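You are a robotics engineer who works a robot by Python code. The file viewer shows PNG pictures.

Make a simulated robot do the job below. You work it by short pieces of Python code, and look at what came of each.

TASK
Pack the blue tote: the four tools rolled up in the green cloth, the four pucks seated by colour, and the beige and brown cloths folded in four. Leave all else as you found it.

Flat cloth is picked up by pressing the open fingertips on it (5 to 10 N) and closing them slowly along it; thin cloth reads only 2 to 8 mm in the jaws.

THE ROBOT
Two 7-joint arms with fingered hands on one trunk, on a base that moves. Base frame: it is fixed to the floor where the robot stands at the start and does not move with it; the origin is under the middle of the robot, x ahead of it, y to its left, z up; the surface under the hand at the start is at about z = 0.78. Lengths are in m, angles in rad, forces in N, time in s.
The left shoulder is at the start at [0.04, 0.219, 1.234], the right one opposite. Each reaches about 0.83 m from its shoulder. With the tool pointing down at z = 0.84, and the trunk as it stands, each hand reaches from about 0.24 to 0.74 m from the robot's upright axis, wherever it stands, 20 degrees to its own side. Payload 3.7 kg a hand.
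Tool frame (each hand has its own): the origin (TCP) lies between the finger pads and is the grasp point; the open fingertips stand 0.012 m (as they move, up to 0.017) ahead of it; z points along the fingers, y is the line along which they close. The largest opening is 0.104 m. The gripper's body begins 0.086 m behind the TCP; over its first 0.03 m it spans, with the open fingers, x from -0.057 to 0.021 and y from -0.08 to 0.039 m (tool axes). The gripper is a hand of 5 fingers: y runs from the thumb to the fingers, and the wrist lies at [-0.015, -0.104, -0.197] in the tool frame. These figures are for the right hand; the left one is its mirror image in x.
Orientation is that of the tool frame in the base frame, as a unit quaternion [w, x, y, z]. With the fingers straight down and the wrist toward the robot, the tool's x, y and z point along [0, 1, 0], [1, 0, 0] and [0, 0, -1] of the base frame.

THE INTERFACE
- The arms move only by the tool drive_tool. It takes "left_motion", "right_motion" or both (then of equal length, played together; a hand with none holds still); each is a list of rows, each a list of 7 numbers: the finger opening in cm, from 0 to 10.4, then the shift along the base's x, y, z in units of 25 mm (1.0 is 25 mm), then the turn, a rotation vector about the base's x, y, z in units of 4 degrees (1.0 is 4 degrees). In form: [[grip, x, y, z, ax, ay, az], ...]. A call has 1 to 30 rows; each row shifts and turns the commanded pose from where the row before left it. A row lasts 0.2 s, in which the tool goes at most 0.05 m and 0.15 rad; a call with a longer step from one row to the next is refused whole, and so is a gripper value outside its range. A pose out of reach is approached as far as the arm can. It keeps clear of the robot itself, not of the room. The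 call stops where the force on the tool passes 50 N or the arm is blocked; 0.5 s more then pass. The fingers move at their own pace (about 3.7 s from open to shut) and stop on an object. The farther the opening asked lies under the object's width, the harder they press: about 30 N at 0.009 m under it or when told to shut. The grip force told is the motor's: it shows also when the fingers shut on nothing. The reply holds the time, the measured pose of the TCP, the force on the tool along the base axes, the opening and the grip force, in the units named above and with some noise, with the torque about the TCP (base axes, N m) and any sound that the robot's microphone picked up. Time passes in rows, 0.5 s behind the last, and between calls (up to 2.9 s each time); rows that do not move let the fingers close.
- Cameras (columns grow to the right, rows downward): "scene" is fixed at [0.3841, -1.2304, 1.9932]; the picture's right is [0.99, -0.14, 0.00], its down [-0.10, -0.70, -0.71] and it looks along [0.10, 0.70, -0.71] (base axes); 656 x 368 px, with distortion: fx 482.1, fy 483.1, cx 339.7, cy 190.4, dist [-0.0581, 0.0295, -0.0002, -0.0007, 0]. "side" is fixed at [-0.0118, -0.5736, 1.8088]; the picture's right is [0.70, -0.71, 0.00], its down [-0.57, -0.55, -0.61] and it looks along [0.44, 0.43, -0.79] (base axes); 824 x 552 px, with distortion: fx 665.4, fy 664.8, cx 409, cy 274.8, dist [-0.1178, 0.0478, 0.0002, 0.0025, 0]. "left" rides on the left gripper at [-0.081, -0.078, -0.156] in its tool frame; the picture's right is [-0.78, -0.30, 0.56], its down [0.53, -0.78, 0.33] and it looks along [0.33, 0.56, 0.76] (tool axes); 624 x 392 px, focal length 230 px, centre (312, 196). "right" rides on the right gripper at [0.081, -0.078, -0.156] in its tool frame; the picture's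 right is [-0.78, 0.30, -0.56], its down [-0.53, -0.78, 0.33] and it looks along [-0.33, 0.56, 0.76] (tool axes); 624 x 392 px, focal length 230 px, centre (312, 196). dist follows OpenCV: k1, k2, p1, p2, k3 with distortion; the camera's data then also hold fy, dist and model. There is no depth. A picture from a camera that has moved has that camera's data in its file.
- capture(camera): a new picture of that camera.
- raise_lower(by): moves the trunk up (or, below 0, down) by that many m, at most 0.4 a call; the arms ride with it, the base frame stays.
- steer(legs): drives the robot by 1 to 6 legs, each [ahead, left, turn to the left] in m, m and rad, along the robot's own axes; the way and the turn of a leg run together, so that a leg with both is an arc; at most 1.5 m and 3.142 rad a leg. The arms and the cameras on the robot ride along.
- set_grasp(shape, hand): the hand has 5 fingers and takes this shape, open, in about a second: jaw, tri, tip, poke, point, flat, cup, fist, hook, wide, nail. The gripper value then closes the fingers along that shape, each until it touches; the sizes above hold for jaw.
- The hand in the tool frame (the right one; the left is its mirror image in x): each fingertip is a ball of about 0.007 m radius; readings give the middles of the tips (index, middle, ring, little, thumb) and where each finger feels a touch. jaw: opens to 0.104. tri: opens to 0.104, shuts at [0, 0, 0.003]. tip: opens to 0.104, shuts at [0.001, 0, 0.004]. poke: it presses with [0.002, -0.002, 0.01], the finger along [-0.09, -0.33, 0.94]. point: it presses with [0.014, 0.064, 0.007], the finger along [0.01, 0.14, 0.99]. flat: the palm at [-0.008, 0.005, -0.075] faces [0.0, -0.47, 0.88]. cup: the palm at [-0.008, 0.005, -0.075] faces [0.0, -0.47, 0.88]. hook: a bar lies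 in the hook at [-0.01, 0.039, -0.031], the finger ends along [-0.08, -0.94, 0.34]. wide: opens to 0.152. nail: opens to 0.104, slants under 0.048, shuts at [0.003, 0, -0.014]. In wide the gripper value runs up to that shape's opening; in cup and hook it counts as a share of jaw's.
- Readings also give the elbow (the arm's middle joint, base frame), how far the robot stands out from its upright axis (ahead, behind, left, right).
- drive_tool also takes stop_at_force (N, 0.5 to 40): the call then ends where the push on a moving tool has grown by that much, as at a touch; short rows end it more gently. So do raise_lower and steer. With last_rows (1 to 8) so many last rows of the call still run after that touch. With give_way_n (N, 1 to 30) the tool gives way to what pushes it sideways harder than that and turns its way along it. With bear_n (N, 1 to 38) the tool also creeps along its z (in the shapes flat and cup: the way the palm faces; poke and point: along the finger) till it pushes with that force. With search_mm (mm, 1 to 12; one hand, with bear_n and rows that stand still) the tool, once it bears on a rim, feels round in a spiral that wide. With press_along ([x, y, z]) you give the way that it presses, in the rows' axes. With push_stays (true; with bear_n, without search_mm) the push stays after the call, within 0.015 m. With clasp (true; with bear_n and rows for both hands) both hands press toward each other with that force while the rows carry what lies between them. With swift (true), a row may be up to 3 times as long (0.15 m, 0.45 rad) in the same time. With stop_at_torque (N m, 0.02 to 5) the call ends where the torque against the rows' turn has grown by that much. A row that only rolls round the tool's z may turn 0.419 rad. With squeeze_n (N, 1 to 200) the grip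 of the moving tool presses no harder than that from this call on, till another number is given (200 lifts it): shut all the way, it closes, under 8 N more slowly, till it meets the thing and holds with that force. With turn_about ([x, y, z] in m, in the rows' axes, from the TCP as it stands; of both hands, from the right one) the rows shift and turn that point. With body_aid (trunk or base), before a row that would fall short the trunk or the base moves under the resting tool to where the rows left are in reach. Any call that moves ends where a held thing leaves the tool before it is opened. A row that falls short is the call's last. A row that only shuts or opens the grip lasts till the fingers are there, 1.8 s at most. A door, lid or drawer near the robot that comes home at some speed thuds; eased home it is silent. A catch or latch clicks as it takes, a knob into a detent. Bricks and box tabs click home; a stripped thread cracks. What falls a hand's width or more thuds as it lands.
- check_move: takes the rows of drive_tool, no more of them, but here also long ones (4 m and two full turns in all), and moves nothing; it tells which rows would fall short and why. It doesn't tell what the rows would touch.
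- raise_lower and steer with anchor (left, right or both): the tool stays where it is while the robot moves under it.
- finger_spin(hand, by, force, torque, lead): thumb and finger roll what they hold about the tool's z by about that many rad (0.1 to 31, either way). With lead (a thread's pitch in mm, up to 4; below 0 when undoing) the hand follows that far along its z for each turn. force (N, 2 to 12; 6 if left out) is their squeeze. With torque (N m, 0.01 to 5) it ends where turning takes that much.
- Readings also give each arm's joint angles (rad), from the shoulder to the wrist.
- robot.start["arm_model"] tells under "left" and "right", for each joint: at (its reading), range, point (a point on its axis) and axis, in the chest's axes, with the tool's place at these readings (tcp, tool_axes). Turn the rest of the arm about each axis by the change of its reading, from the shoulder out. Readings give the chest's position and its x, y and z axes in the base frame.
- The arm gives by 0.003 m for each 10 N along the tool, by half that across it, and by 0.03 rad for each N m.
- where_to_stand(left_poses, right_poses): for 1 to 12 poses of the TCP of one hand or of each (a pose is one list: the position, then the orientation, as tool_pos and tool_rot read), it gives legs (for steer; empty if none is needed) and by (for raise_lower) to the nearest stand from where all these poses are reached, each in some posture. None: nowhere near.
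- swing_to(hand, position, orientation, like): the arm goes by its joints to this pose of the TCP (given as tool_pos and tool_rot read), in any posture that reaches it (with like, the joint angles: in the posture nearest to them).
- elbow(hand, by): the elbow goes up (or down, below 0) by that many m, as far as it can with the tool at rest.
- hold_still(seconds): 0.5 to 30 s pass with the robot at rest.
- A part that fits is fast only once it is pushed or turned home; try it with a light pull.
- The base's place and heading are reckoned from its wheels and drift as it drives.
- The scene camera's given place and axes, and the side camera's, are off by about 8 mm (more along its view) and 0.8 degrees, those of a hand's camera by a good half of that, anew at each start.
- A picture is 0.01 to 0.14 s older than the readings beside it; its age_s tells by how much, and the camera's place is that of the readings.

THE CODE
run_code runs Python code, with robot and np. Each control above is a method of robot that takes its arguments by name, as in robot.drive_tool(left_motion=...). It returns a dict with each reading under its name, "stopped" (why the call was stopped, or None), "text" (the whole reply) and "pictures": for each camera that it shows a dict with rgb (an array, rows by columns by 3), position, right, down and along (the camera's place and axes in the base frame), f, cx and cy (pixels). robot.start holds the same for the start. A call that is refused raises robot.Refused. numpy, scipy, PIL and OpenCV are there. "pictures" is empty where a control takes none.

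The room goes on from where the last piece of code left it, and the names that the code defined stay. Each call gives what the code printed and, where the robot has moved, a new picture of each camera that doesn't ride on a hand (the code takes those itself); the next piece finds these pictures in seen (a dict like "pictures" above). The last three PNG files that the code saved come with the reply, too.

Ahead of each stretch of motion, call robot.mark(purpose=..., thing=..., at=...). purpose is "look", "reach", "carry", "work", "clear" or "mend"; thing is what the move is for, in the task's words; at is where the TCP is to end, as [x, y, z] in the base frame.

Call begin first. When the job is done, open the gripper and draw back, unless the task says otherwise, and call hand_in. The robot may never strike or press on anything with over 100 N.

Request:
begin()

```text
The code runs in /workdir/runs/start0.
t: 0.0
left_tool_pos: [0.4279, 0.0308, 1.0019]
left_tool_rot: [-0.001, 0.704, 0.71, 0.002]
left_ft_force: [0.0, 0.0, 0.0]
left_moment: [0.0, 0.0, 0.0]
left_grip_width: 0.1036
left_finger_force: 0.1
left_shape: jaw
left_fingertips: [[-0.0064, 0.0577, 0.0035], [0.0117, 0.0588, 0.0034], [0.028, 0.0604, -0.0005], [0.0432, 0.0567, -0.0185], [0.0003, -0.0594, 0.0017]]
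left_joint angles: [1.031, 0.367, -1.147, 2.129, 0.527, -1.918, 1.314]
left_elbow: [0.3041, 0.3161, 1.0859]
right_tool_pos: [0.4705, -0.3549, 1.0919]
right_tool_rot: [0.003, 0.706, 0.708, 0.001]
right_ft_force: [0.0, 0.0, 0.0]
right_moment: [0.0, 0.0, 0.0]
right_grip_width: 0.1036
right_finger_force: 0.1
right_shape: jaw
right_fingertips: [[0.0057, 0.0584, 0.0028], [-0.0113, 0.0585, 0.0044], [-0.0276, 0.0594, 0.0003], [-0.0429, 0.0571, -0.0182], [0.0001, -0.0581, 0.0024]]
right_joint angles: [-0.504, 1.911, 0.513, 2.018, 1.388, -0.916, 0.771]
right_elbow: [0.1109, -0.5149, 1.3267]
trunk travel left (down, up): [-0.471, 0.0]
robot x, y, heading: [0.0005, -0.001, 0.0]
stands out: [0.54, 0.29, 0.38, 0.59]
chest position: [0.0027, -0.0021, 1.2336]
chest axes: [[1.0, 0.0, -0.0021], [0.0, 1.0, 0.0015], [0.0021, -0.0015, 1.0]]
at 0 s; pictures: scene, side
```

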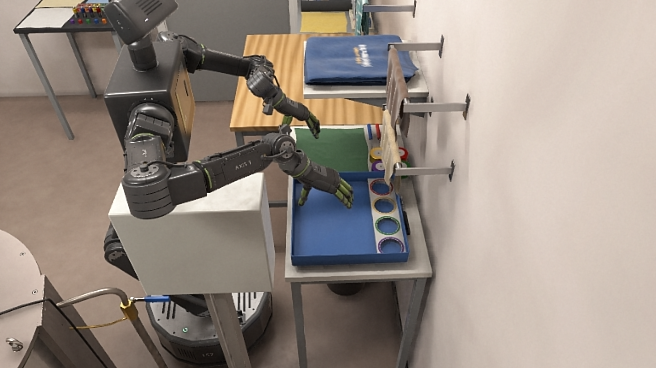

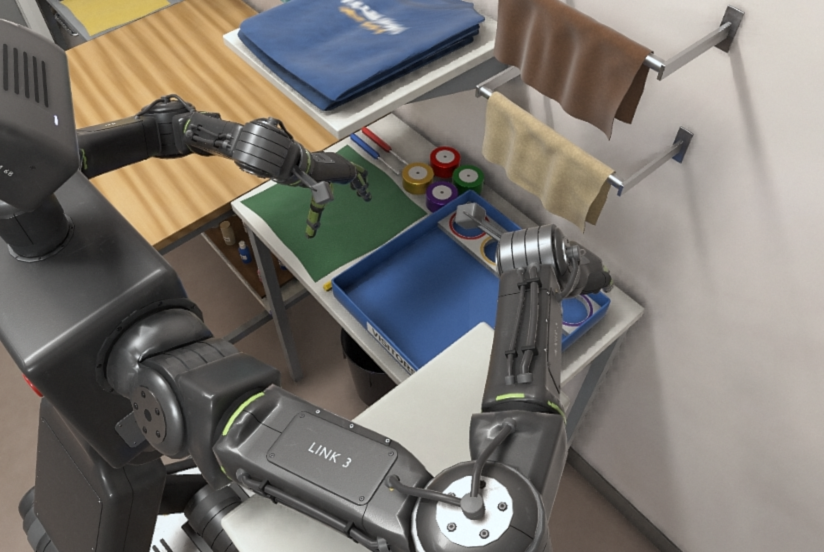

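```python
import numpy as np, cv2, json
from PIL import Image
print(robot.start.keys())
for k,v in robot.start.items():
    if k not in('pictures',): print(k, str(v)[:1500])
P={}
for c in ['scene','side','left','right']:
    r=robot.capture(camera=c)
    P[c]=r['pictures'][c]
    print(c,{k:v for k,v in P[c].items() if k!='rgb'})
def save(p,name,scale=2,box=None):
    im=Image.fromarray(p['rgb'] if isinstance(p,dict) else p)
    if box: im=im.crop(box)
    im=im.resize((int(im.width*scale),int(im.height*scale)),Image.LANCZOS); im.save(name)
save(P['left'],'l.png',2); save(P['right'],'r.png',2); save(P['side'],'s.png',3,(200,0,760,420))
```

```text
dict_keys(['stopped', 'text', 't', 'left_tool_pos', 'left_tool_rot', 'left_ft_force', 'left_moment', 'left_grip_width', 'left_finger_force', 'left_shape', 'left_fingertips', 'left_joint angles', 'left_elbow', 'right_tool_pos', 'right_tool_rot', 'right_ft_force', 'right_moment', 'right_grip_width', 'right_finger_force', 'right_shape', 'right_fingertips', 'right_joint angles', 'right_elbow', 'trunk travel left (down, up)', 'robot x, y, heading', 'stands out', 'chest position', 'chest axes', 'pictures', 'arm_model'])
stopped None
text t: 0.0
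left_tool_pos: [0.4279, 0.0308, 1.0019]
left_tool_rot: [-0.001, 0.704, 0.71, 0.002]
left_ft_force: [0.0, 0.0, 0.0]
left_moment: [0.0, 0.0, 0.0]
left_grip_width: 0.1036
left_finger_force: 0.1
left_shape: jaw
left_fingertips: [[-0.0064, 0.0577, 0.0035], [0.0117, 0.0588, 0.0034], [0.028, 0.0604, -0.0005], [0.0432, 0.0567, -0.0185], [0.0003, -0.0594, 0.0017]]
left_joint angles: [1.031, 0.367, -1.147, 2.129, 0.527, -1.918, 1.314]
left_elbow: [0.3041, 0.3161, 1.0859]
right_tool_pos: [0.4705, -0.3549, 1.0919]
right_tool_rot: [0.003, 0.706, 0.708, 0.001]
right_ft_force: [0.0, 0.0, 0.0]
right_moment: [0.0, 0.0, 0.0]
right_grip_width: 0.1036
right_finger_force: 0.1
right_shape: jaw
right_fingertips: [[0.0057, 0.0584, 0.0028], [-0.0113, 0.0585, 0.0044], [-0.0276, 0.0594, 0.0003], [-0.0429, 0.0571, -0.0182], [0.0001, -0.0581, 0.0024]]
right_joint angles: [-0.504, 1.911, 0.513, 2.018, 1.388, -0.916, 0.771]
right_elbow: [0.1109, -0.5149, 1.3267]
trunk travel left (down, up): [-0.471, 0.0]
robot x, y, heading: [0.0005, -0.001, 0.0]
stands out: [0.54, 0.29, 0.38, 0.59]
chest position: [0.0027, -0.0021, 1.2336]
chest axes: [[1.0, 0.0, -0.0021], [0.0, 1.0, 0.0015], [0.0021, -0.0015, 1.0]]
t 0.0
left_tool_pos [0.4279, 0.0308, 1.0019]
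left_tool_rot [-0.001, 0.704, 0.71, 0.002]
left_ft_force [0.0, 0.0, 0.0]
left_moment [0.0, 0.0, 0.0]
left_grip_width 0.1036
left_finger_force 0.1
left_shape jaw
left_fingertips [[-0.0064, 0.0577, 0.0035], [0.0117, 0.0588, 0.0034], [0.028, 0.0604, -0.0005], [0.0432, 0.0567, -0.0185], [0.0003, -0.0594, 0.0017]]
left_joint angles [1.031, 0.367, -1.147, 2.129, 0.527, -1.918, 1.314]
left_elbow [0.3041, 0.3161, 1.0859]
right_tool_pos [0.4705, -0.3549, 1.0919]
right_tool_rot [0.003, 0.706, 0.708, 0.001]
right_ft_force [0.0, 0.0, 0.0]
right_moment [0.0, 0.0, 0.0]
right_grip_width 0.1036
right_finger_force 0.1
right_shape jaw
right_fingertips [[0.0057, 0.0584, 0.0028], [-0.0113, 0.0585, 0.0044], [-0.0276, 0.0594, 0.0003], [-0.0429, 0.0571, -0.0182], [0.0001, -0.0581, 0.0024]]
right_joint angles [-0.504, 1.911, 0.513, 2.018, 1.388, -0.916, 0.771]
right_elbow [0.1109, -0.5149, 1.3267]
trunk travel left (down, up) [-0.471, 0.0]
robot x, y, heading [0.0005, -0.001, 0.0]
stands out [0.54, 0.29, 0.38, 0.59]
chest position [0.0027, -0.0021, 1.2336]
chest axes [[1.0, 0.0, -0.0021], [0.0, 1.0, 0.0015], [0.0021, -0.0015, 1.0]]
arm_model {'left': {'at': [1.03114, 0.36565, -1.14616, 2.12948, 0.52622, -1.91759, 1.31441], 'range': [[-1.15192, 2.96706], [-0.40143, 2.56563], [-2.56563, 2.56563], [0.03491, 2.51327], [-2.86234, 2.86234], [-2.00713, 2.00713], [-3.00197, 3.00197]], 'point': [[0.0374, 0.1525, 0.0004], [0.0374, 0.221, 0.0003], [0.1137, 0.255, -0.0452], [0.3017, 0.3172, -0.1477], [0.3196, 0.2289, -0.1151], [0.3178, 0.0476, -0.0328], [0.3512, 0.048, -0.0765]], 'axis': [[0.0, -1.0, 0.0015], [0.512, 0.0013, 0.859], [-0.8022, -0.3568, 0.4787], [-0.34, -0.386, -0.8575], [0.009, 0.9105, -0.4134], [-0.7663, -0.2593, -0.5878], [-0.6072, -0.0065, 0.7945]], 'slides': [False, False, False, False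, False, False, False], 'tcp': [0.4237, 0.0339, -0.2294], 'tool_axes': [[-0.0086, 1.0, 0.0016], [0.9999, 0.0086, 0.0068], [0.0068, 0.0017, -1.0]]}, 'right': {'at': [-0.50388, 1.91096, 0.514, 2.01812, 1.38736, -0.917, 0.77144], 'range': [[-1.15192, 2.96706], [-0.40143, 2.56563], [-2.56563, 2.56563], [0.03491, 2.51327], [-2.86234, 2.86234], [-2.00713, 2.00713], [-3.00197, 3.00197]], 'point': [[0.0374, -0.1487, 0.0009], [0.0374, -0.2173, 0.001], [0.0526, -0.3069, 0.029], [0.108, -0.5129, 0.094], [0.1963, -0.4764, 0.0862], [0.3595, -0.3658, 0.0586], [0.393, -0.3659, 0.015]], 'axis': [[0.0, -1.0, 0.0015], [-0.8768, 0.0007, 0.4809], [0.1605, -0.9422, 0.294], [-0.0362, 0.292, 0.9557], [0.8199, 0.5555, -0.1387], [0.5552, -0.7122, 0.4295], [0.6096, -0.0028, -0.7927]], 'slides': [False, False, False, False, False, False, False], 'tcp'
scene {'position': array([ 0.3841, -1.2304,  1.9932]), 'right': array([ 0.9904, -0.1385,  0.    ]), 'down': array([-0.098 , -0.7012, -0.7062]), 'along': array([ 0.0978,  0.6994, -0.708 ]), 'f': 482.1, 'cx': 339.7, 'cy': 190.4, 'fy': 483.1, 'dist': array([-0.0581,  0.0295, -0.0002, -0.0007,  0.    ]), 'model': 'radial', 'age_s': 0.111}
side {'position': array([-0.0118, -0.5736,  1.8088]), 'right': array([ 0.7004, -0.7138,  0.    ]), 'down': array([-0.5656, -0.5549, -0.6101]), 'along': array([ 0.4354,  0.4273, -0.7924]), 'f': 665.4, 'cx': 409.0, 'cy': 274.8, 'fy': 664.8, 'dist': array([-0.1178,  0.0478,  0.0002,  0.0025,  0.    ]), 'model': 'radial', 'age_s': 0.105}
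left {'position': array([ 0.3508, -0.0512,  1.1575]), 'right': array([-0.2878, -0.776 , -0.5613]), 'down': array([-0.7819,  0.5289, -0.3302]), 'along': array([ 0.5531,  0.3438, -0.7589]), 'f': 230.5, 'cx': 312.0, 'cy': 196.0, 'age_s': 0.121}
right {'position': array([ 0.3919, -0.2729,  1.246 ]), 'right': array([ 0.2978, -0.7731,  0.5601]), 'down': array([-0.7729, -0.5396, -0.3337]), 'along': array([ 0.5602, -0.3335, -0.7583]), 'f': 230.5, 'cx': 312.0, 'cy': 196.0, 'age_s': 0.123}
at 0 s; pictures: l.png, r.png, s.png
```

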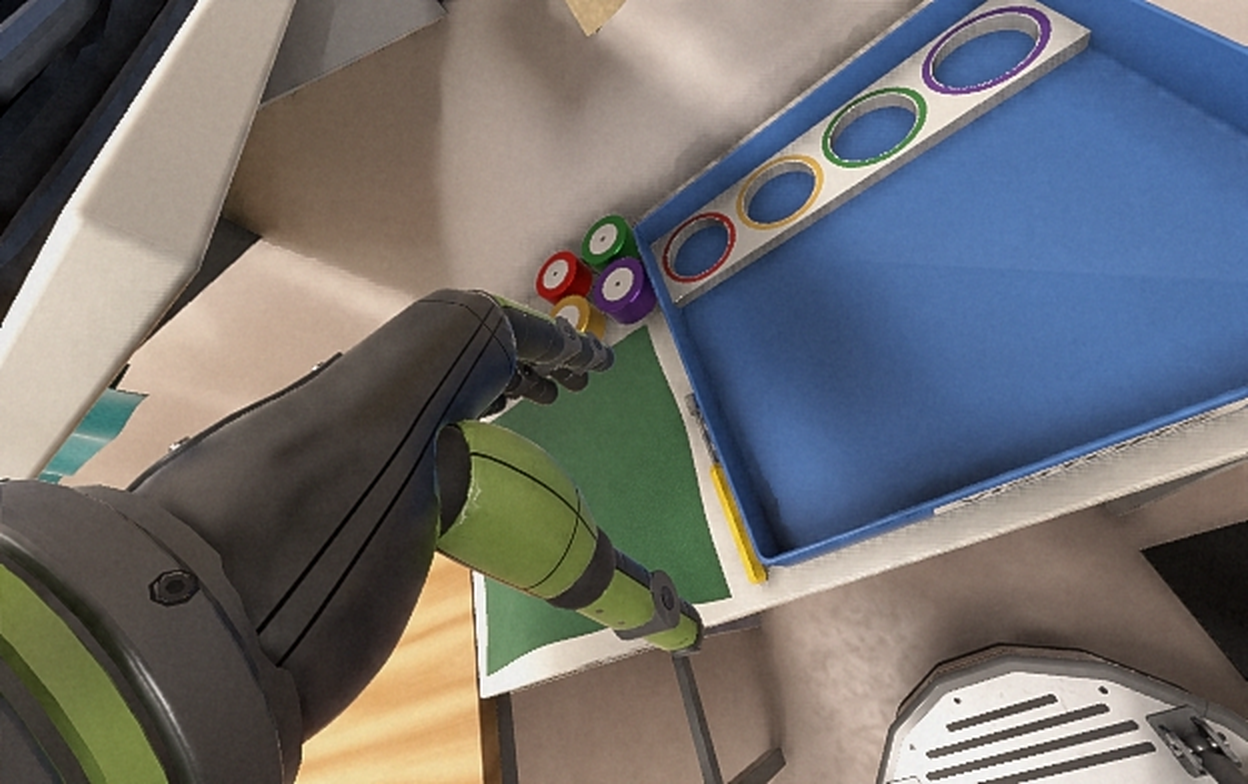

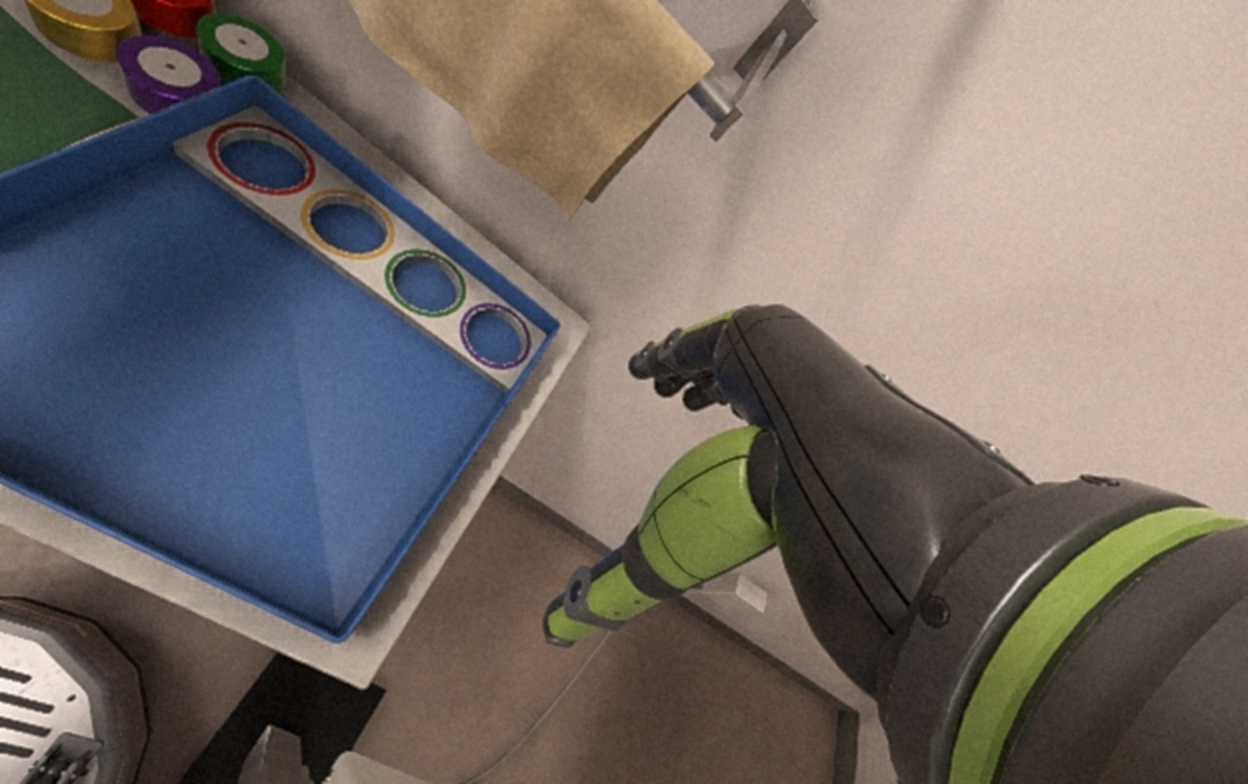

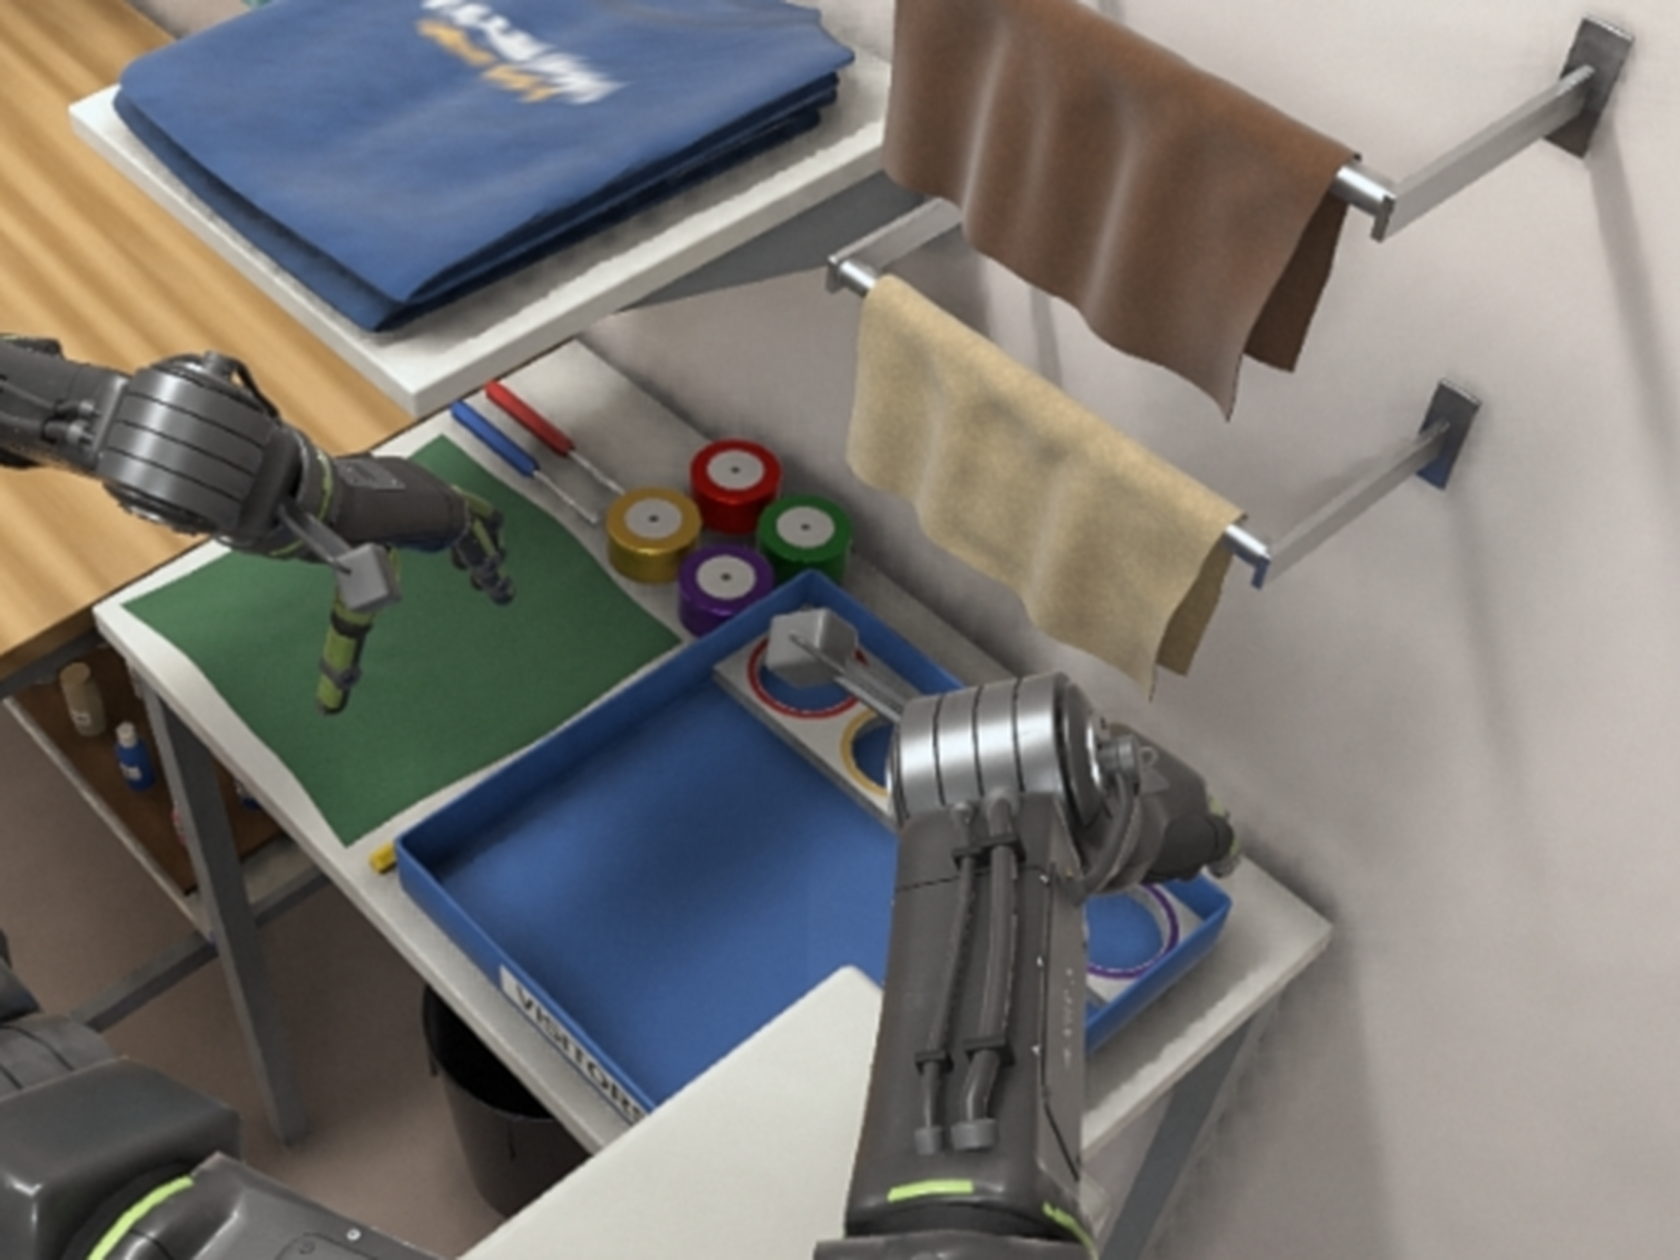

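```python
save(P['scene'],'sc.png',5,(220,10,500,300)); save(P['scene'],'sc2.png',2.5); save(P['left'],'l.png',5,(230,80,450,350))
```

```text
at 0 s; pictures: sc.png, sc2.png, l.png
```

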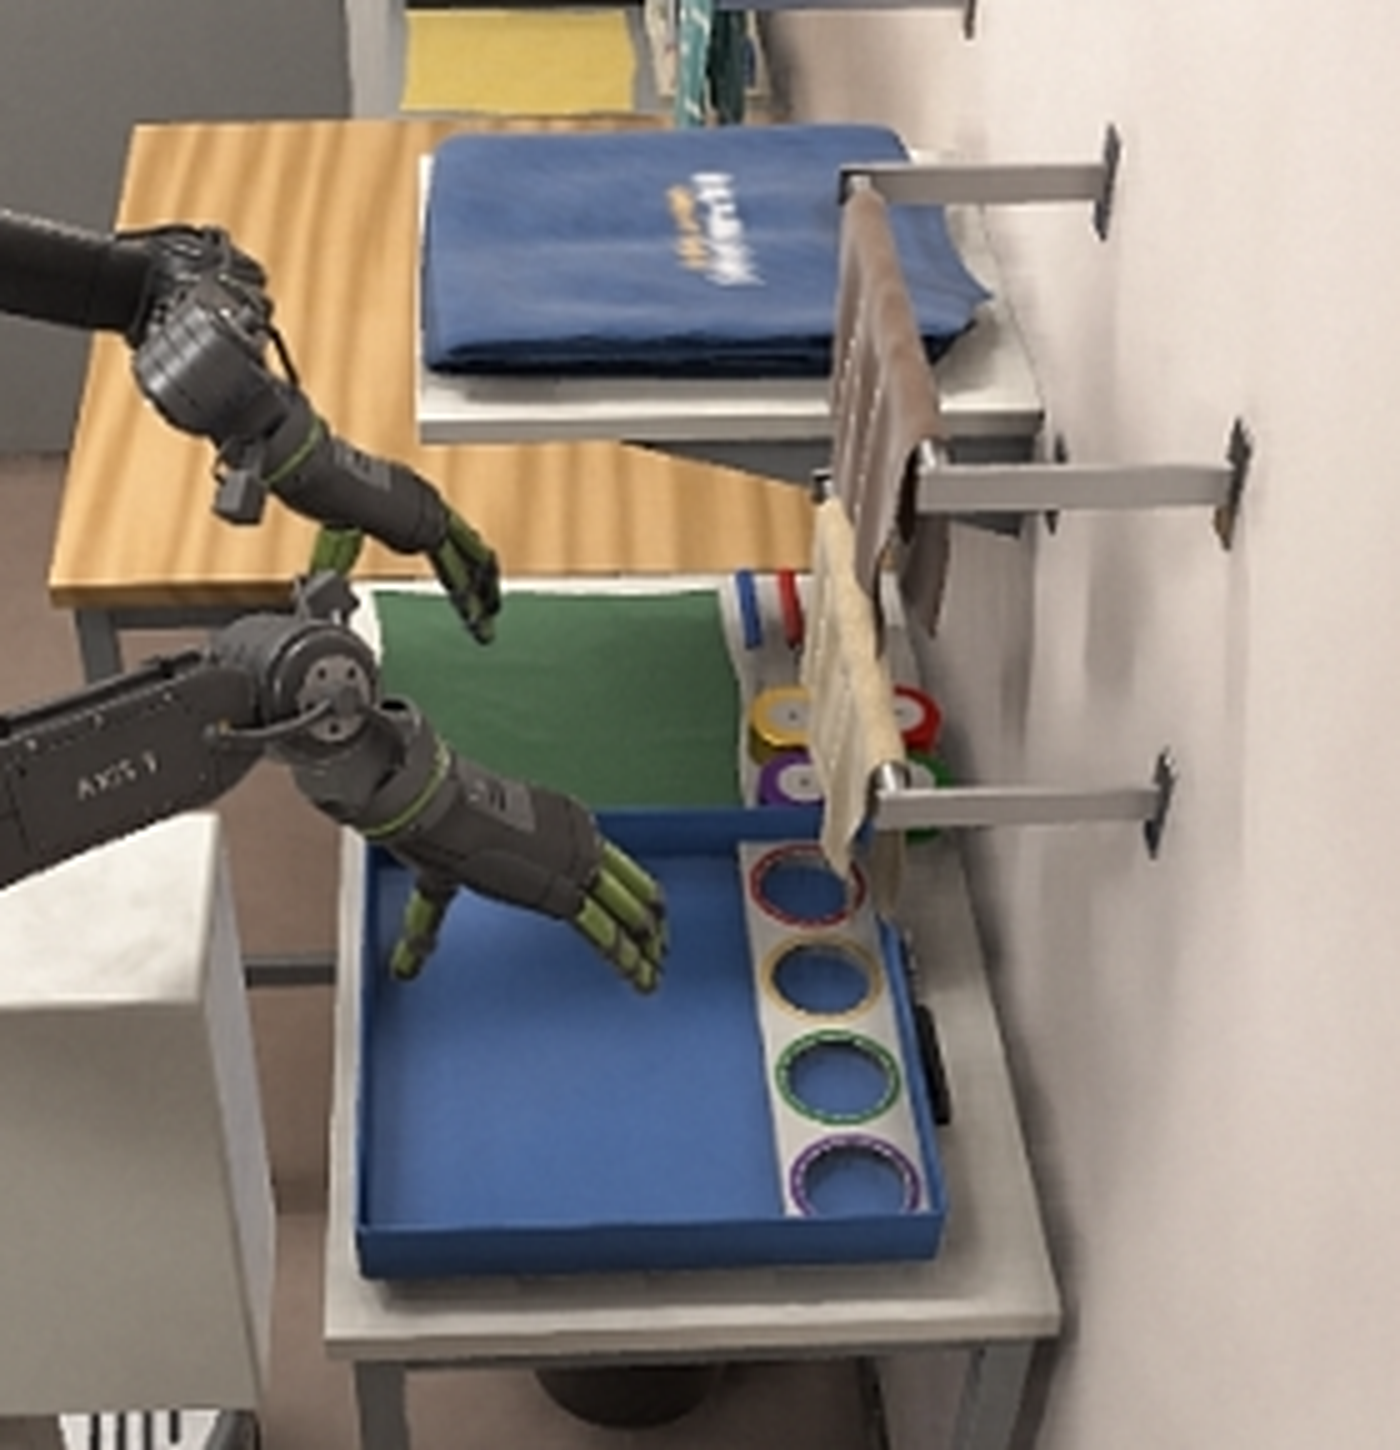

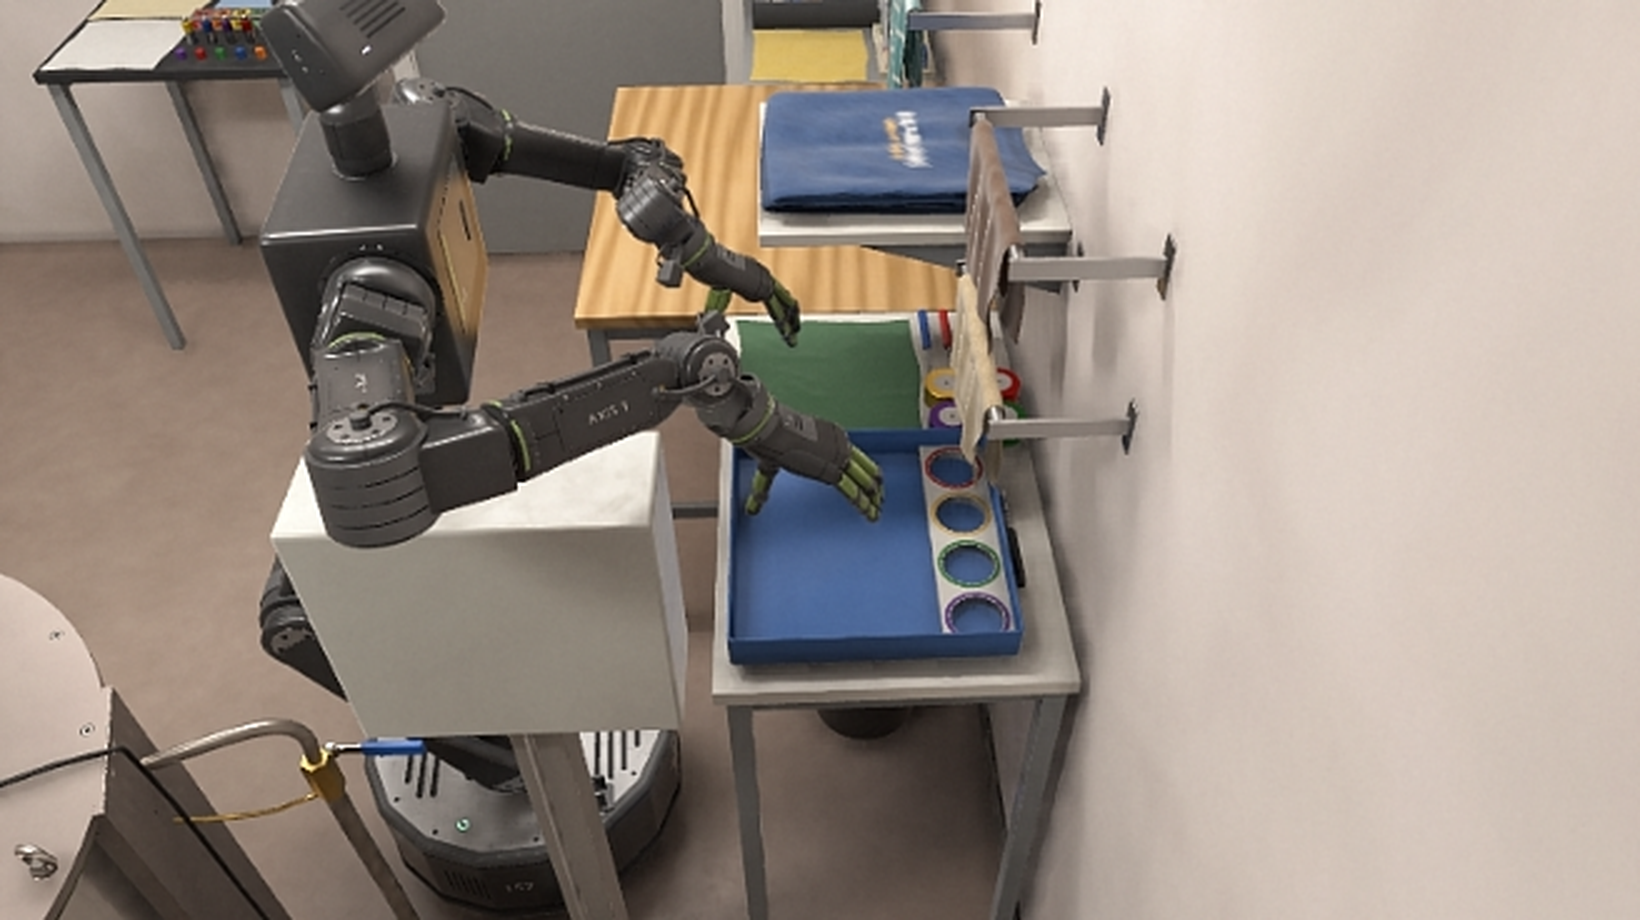

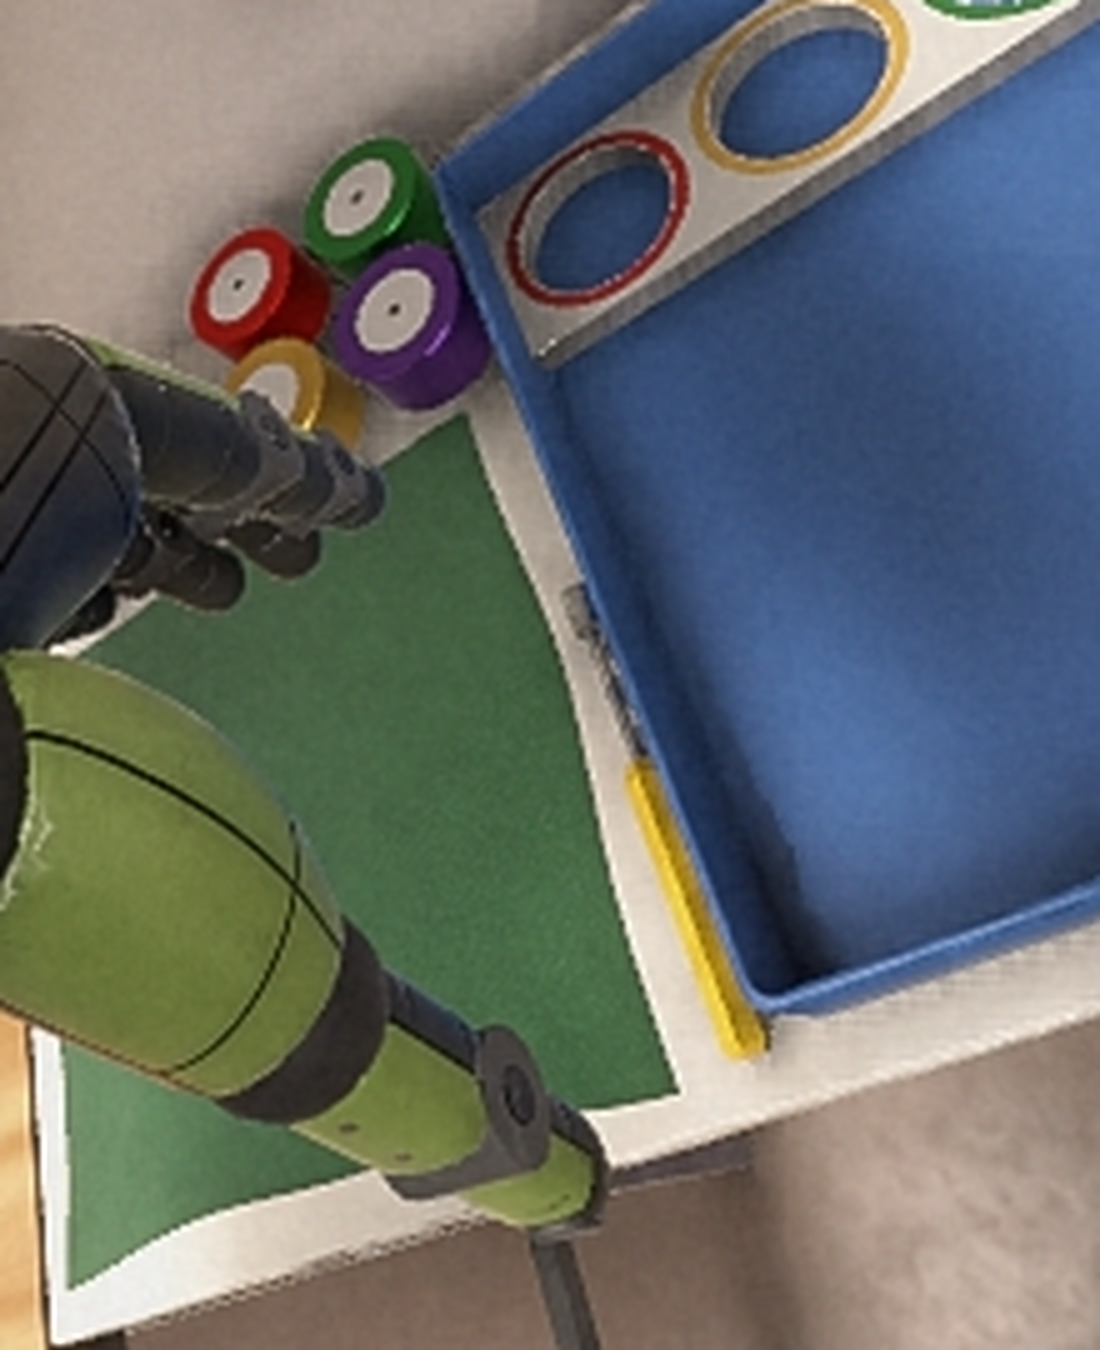

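```python
from scipy.spatial.transform import Rotation as Rot
from scipy.optimize import least_squares
def K_(p): return np.array([[p['f'],0,p['cx']],[0,p.get('fy',p['f']),p['cy']],[0,0,1.]])
def D_(p): return np.array(p.get('dist',np.zeros(5)),float)
def Rm(p):
    M=np.array([p['right'],p['down'],p['along']],float).T
    u,s,vt=np.linalg.svd(M); return u@vt
def ray(p,uv):
    n=cv2.undistortPointsIter(np.array([[uv]],float),K_(p),D_(p),None,None,(3,50,1e-9))[0,0]
    d=Rm(p)@np.array([n[0],n[1],1]); return np.array(p['position'],float),d/np.linalg.norm(d)
def onz(p,uv,z):
    o,d=ray(p,uv); return o+d*(z-o[2])/d[2]
def onx(p,uv,x):
    o,d=ray(p,uv); return o+d*(x-o[0])/d[0]
def proj(p,X):
    X=np.atleast_2d(np.array(X,float)); c=(X-p['position'])@Rm(p)
    return cv2.projectPoints(c.reshape(-1,1,3),np.zeros(3),np.zeros(3),K_(p),D_(p))[0].reshape(-1,2)
def tri(obs):
    A=np.zeros((3,3));b=np.zeros(3);rs=[]
    for p,uv in obs:
        o,d=ray(p,uv);M=np.eye(3)-np.outer(d,d);A+=M;b+=M@o;rs.append((o,M))
    X=np.linalg.solve(A,b); return X,[round(float(np.linalg.norm(M@(X-o))),4) for o,M in rs]
np.set_printoptions(precision=4,suppress=True,linewidth=160)
S=lambda u,v:(200+(u+.5)/3-.5,(v+.5)/3-.5)
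C=lambda u,v:(220+(u+.5)/5-.5,10+(v+.5)/5-.5)
L5=lambda u,v:(230+(u+.5)/5-.5,80+(v+.5)/5-.5)
H=lambda u,v:((u+.5)/2-.5,(v+.5)/2-.5)
sc,sd,l,r=P['scene'],P['side'],P['left'],P['right']
pts={
'yellowpuck':[(sd,S(654,519)),(sc,C(795,714))],
'redpuck':[(sd,S(735,469)),(sc,C(901,713)),(l,L5(238,286))],
'greenpuck':[(sd,S(805,527)),(l,L5(356,198)),(r,H(242,42))],
'purplepuck':[(sd,S(726,577)),(sc,C(805,782)),(l,L5(394,309)),(r,H(170,66))],
'tote_FL':[(sd,S(815,571)),(l,L5(437,172)),(r,H(253,77))],
'tote_NL':[(sd,S(397,842)),(l,L5(762,1005))],
'tote_FR':[(sd,S(1230,900)),(sc,C(945,1213)),(r,H(559,325))],
'tote_NR':[(sc,C(358,1230)),(r,H(341,640))],
'table_FR':[(sd,S(1331,925)),(sc,C(1060,1316)),(r,H(590,322))],
'table_NR':[(sc,C(326,1338)),(r,H(366,686))],
'table_NL':[(sd,S(95,608)),(l,L5(55,1345))],
'cl_NL':[(sd,S(122,604)),(l,L5(70,1290)),(sc,C(372,591))],
'cl_NR':[(sd,S(346,846)),(l,L5(680,1092))],
'cl_FR':[(sd,S(683,641)),(l,L5(467,412))],
'cl_FL':[(sd,S(443,434)),(sc,C(719,590))],
'redring':[(sc,C(808,886)),(l,L5(598,218)),(r,H(261,159))],
'yelring':[(sc,C(822,978)),(l,H(780,193)),(r,H(347,224))],
'grnring':[(sc,C(838,1077)),(l,H(875,127)),(r,H(425,283))],
'purring':[(sc,C(856,1184)),(l,H(987,50)),(r,H(495,336))],
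'shelf_NR':[(sd,S(415,392)),(sc,C(418,420))],
'beigebarR':[(sd,S(1262,555)),(sc,C(885,785)),(r,H(727,112))],
'beigebarL':[(sd,S(838,270)),(sc,C(825,482))],
'brownbarR':[(sd,S(1385,203)),(sc,C(928,463))],
'beige_frontR_corner':[(sd,S(1149,699)),(r,H(570,217)),(sc,C(843,880))],
'brown_frontR_corner':[(sd,S(1228,419)),(sc,C(872,660))],
'wallplate_beigeR':[(sd,S(1447,430)),(sc,C(1160,803))],
'blue_end':[(sd,S(456,406)),(sc,C(744,573))],
'red_end':[(sd,S(491,386)),(sc,C(787,571))],
}
for k,v in pts.items(): print(k,*tri(v))
```

```text
yellowpuck [0.7267 0.1246 0.8204] [0.0139, 0.0139]
redpuck [0.8132 0.1316 0.8103] [0.0119, 0.0182, 0.0078]
greenpuck [0.8178 0.0644 0.8018] [0.0061, 0.004, 0.01]
purplepuck [0.725  0.0595 0.8118] [0.013, 0.0163, 0.0084, 0.0042]
tote_FL [0.7737 0.0198 0.8192] [0.0071, 0.0026, 0.0096]
tote_NL [0.4051 0.0348 0.852 ] [0.003, 0.003]
tote_FR [ 0.7293 -0.3526  0.8237] [0.0142, 0.0155, 0.0023]
tote_NR [ 0.3704 -0.3227  0.8137] [0.0087, 0.0087]
table_FR [ 0.7999 -0.3985  0.7718] [0.0133, 0.0201, 0.0069]
table_NR [ 0.3452 -0.3641  0.7634] [0.0095, 0.0095]
table_NL [0.4067 0.3529 0.8161] [0.0052, 0.0052]
cl_NL [0.4226 0.3496 0.799 ] [0.0132, 0.0031, 0.0154]
cl_NR [0.3986 0.0793 0.8136] [0.0019, 0.0019]
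cl_FR [0.7003 0.0716 0.7693] [0.0038, 0.0038]
cl_FL [0.7049 0.3245 0.7887] [0.0153, 0.0153]
redring [ 0.7077 -0.0315  0.7909] [0.0121, 0.0111, 0.0011]
yelring [ 0.7004 -0.1211  0.7902] [0.0124, 0.0099, 0.0026]
grnring [ 0.693  -0.212   0.7913] [0.0125, 0.0097, 0.0033]
purring [ 0.6862 -0.3023  0.7915] [0.0125, 0.0093, 0.004]
shelf_NR [0.45   0.0239 1.1682] [0.0089, 0.0089]
beigebarR [ 0.6683 -0.3185  1.142 ] [0.0099, 0.0064, 0.0044]
beigebarL [ 0.6912 -0.0417  1.1456] [0.0094, 0.0094]
brownbarR [ 0.6657 -0.3248  1.3496] [0.0037, 0.0037]
beige_frontR_corner [ 0.6562 -0.2861  1.0313] [0.008, 0.008, 0.0042]
brown_frontR_corner [ 0.6599 -0.2918  1.2131] [0.0098, 0.0098]
wallplate_beigeR [ 0.81   -0.3434  1.144 ] [0.0119, 0.0119]
blue_end [0.7268 0.3329 0.7977] [0.0155, 0.0155]
red_end [0.7625 0.3323 0.7963] [0.0153, 0.0153]
at 0 s; pictures: none, as the robot has not moved
```

```python
def cap(c,n=1):
    rs=[robot.capture(camera=c) for _ in range(n)]
    p=dict(rs[-1]['pictures'][c]); p['rgb']=np.mean([x['pictures'][c]['rgb'].astype(float) for x in rs],0).round().astype(np.uint8)
    p['read']={k:v for k,v in rs[-1].items() if k not in('pictures',)}
    return p
P0={c:cap(c,6) for c in ['scene','side','left','right']}
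print(P0['left']['read']['text'])
def q2R(q): return Rot.from_quat([q[1],q[2],q[3],q[0]]).as_matrix()
def R2q(R):
    q=Rot.from_matrix(R).as_quat(); return [float(q[3]),float(q[0]),float(q[1]),float(q[2])]
def tips(rd,h): return np.array(rd[h+'_tool_pos'])+np.array(rd[h+'_fingertips'])@q2R(rd[h+'_tool_rot']).T
from PIL import ImageDraw
def zoom(p,name,box,scale,marks=None,grid=10,gain=1.0):
    a=p['rgb'] if isinstance(p,dict) else p
    if gain!=1: a=(255*(a/255.)**(1/gain)).astype(np.uint8)
    im=Image.fromarray(a).crop(box); im=im.resize((int(im.width*scale),int(im.height*scale)),Image.BICUBIC)
    d=ImageDraw.Draw(im)
    f=lambda u,v:((u-box[0]+.5)*scale-.5,(v-box[1]+.5)*scale-.5)
    if marks is not None:
        for u,v in marks:
            x,y=f(u,v); d.line([x-5,y,x+5,y],fill=(255,0,255)); d.line([x,y-5,x,y+5],fill=(255,0,255))
    if name: im.save(name)
    return im
rd=P0['left']['read']
T=np.vstack([tips(robot.start,'left'),tips(robot.start,'right')])
zoom(P0['scene'],'a.png',(270,100,430,290),7,proj(P0['scene'],T))
zoom(P0['side'],'b.png',(220,110,500,310),5,proj(P0['side'],T))
a=zoom(P0['left'],None,(230,130,380,340),5,proj(P0['left'],T[:5]));b=zoom(P0['right'],None,(244,130,394,340),5,proj(P0['right'],T[5:]))
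Image.fromarray(np.hstack([a,b])).save('c.png')
```

```text
taken
at 0 s; pictures: a.png, b.png, c.png
```

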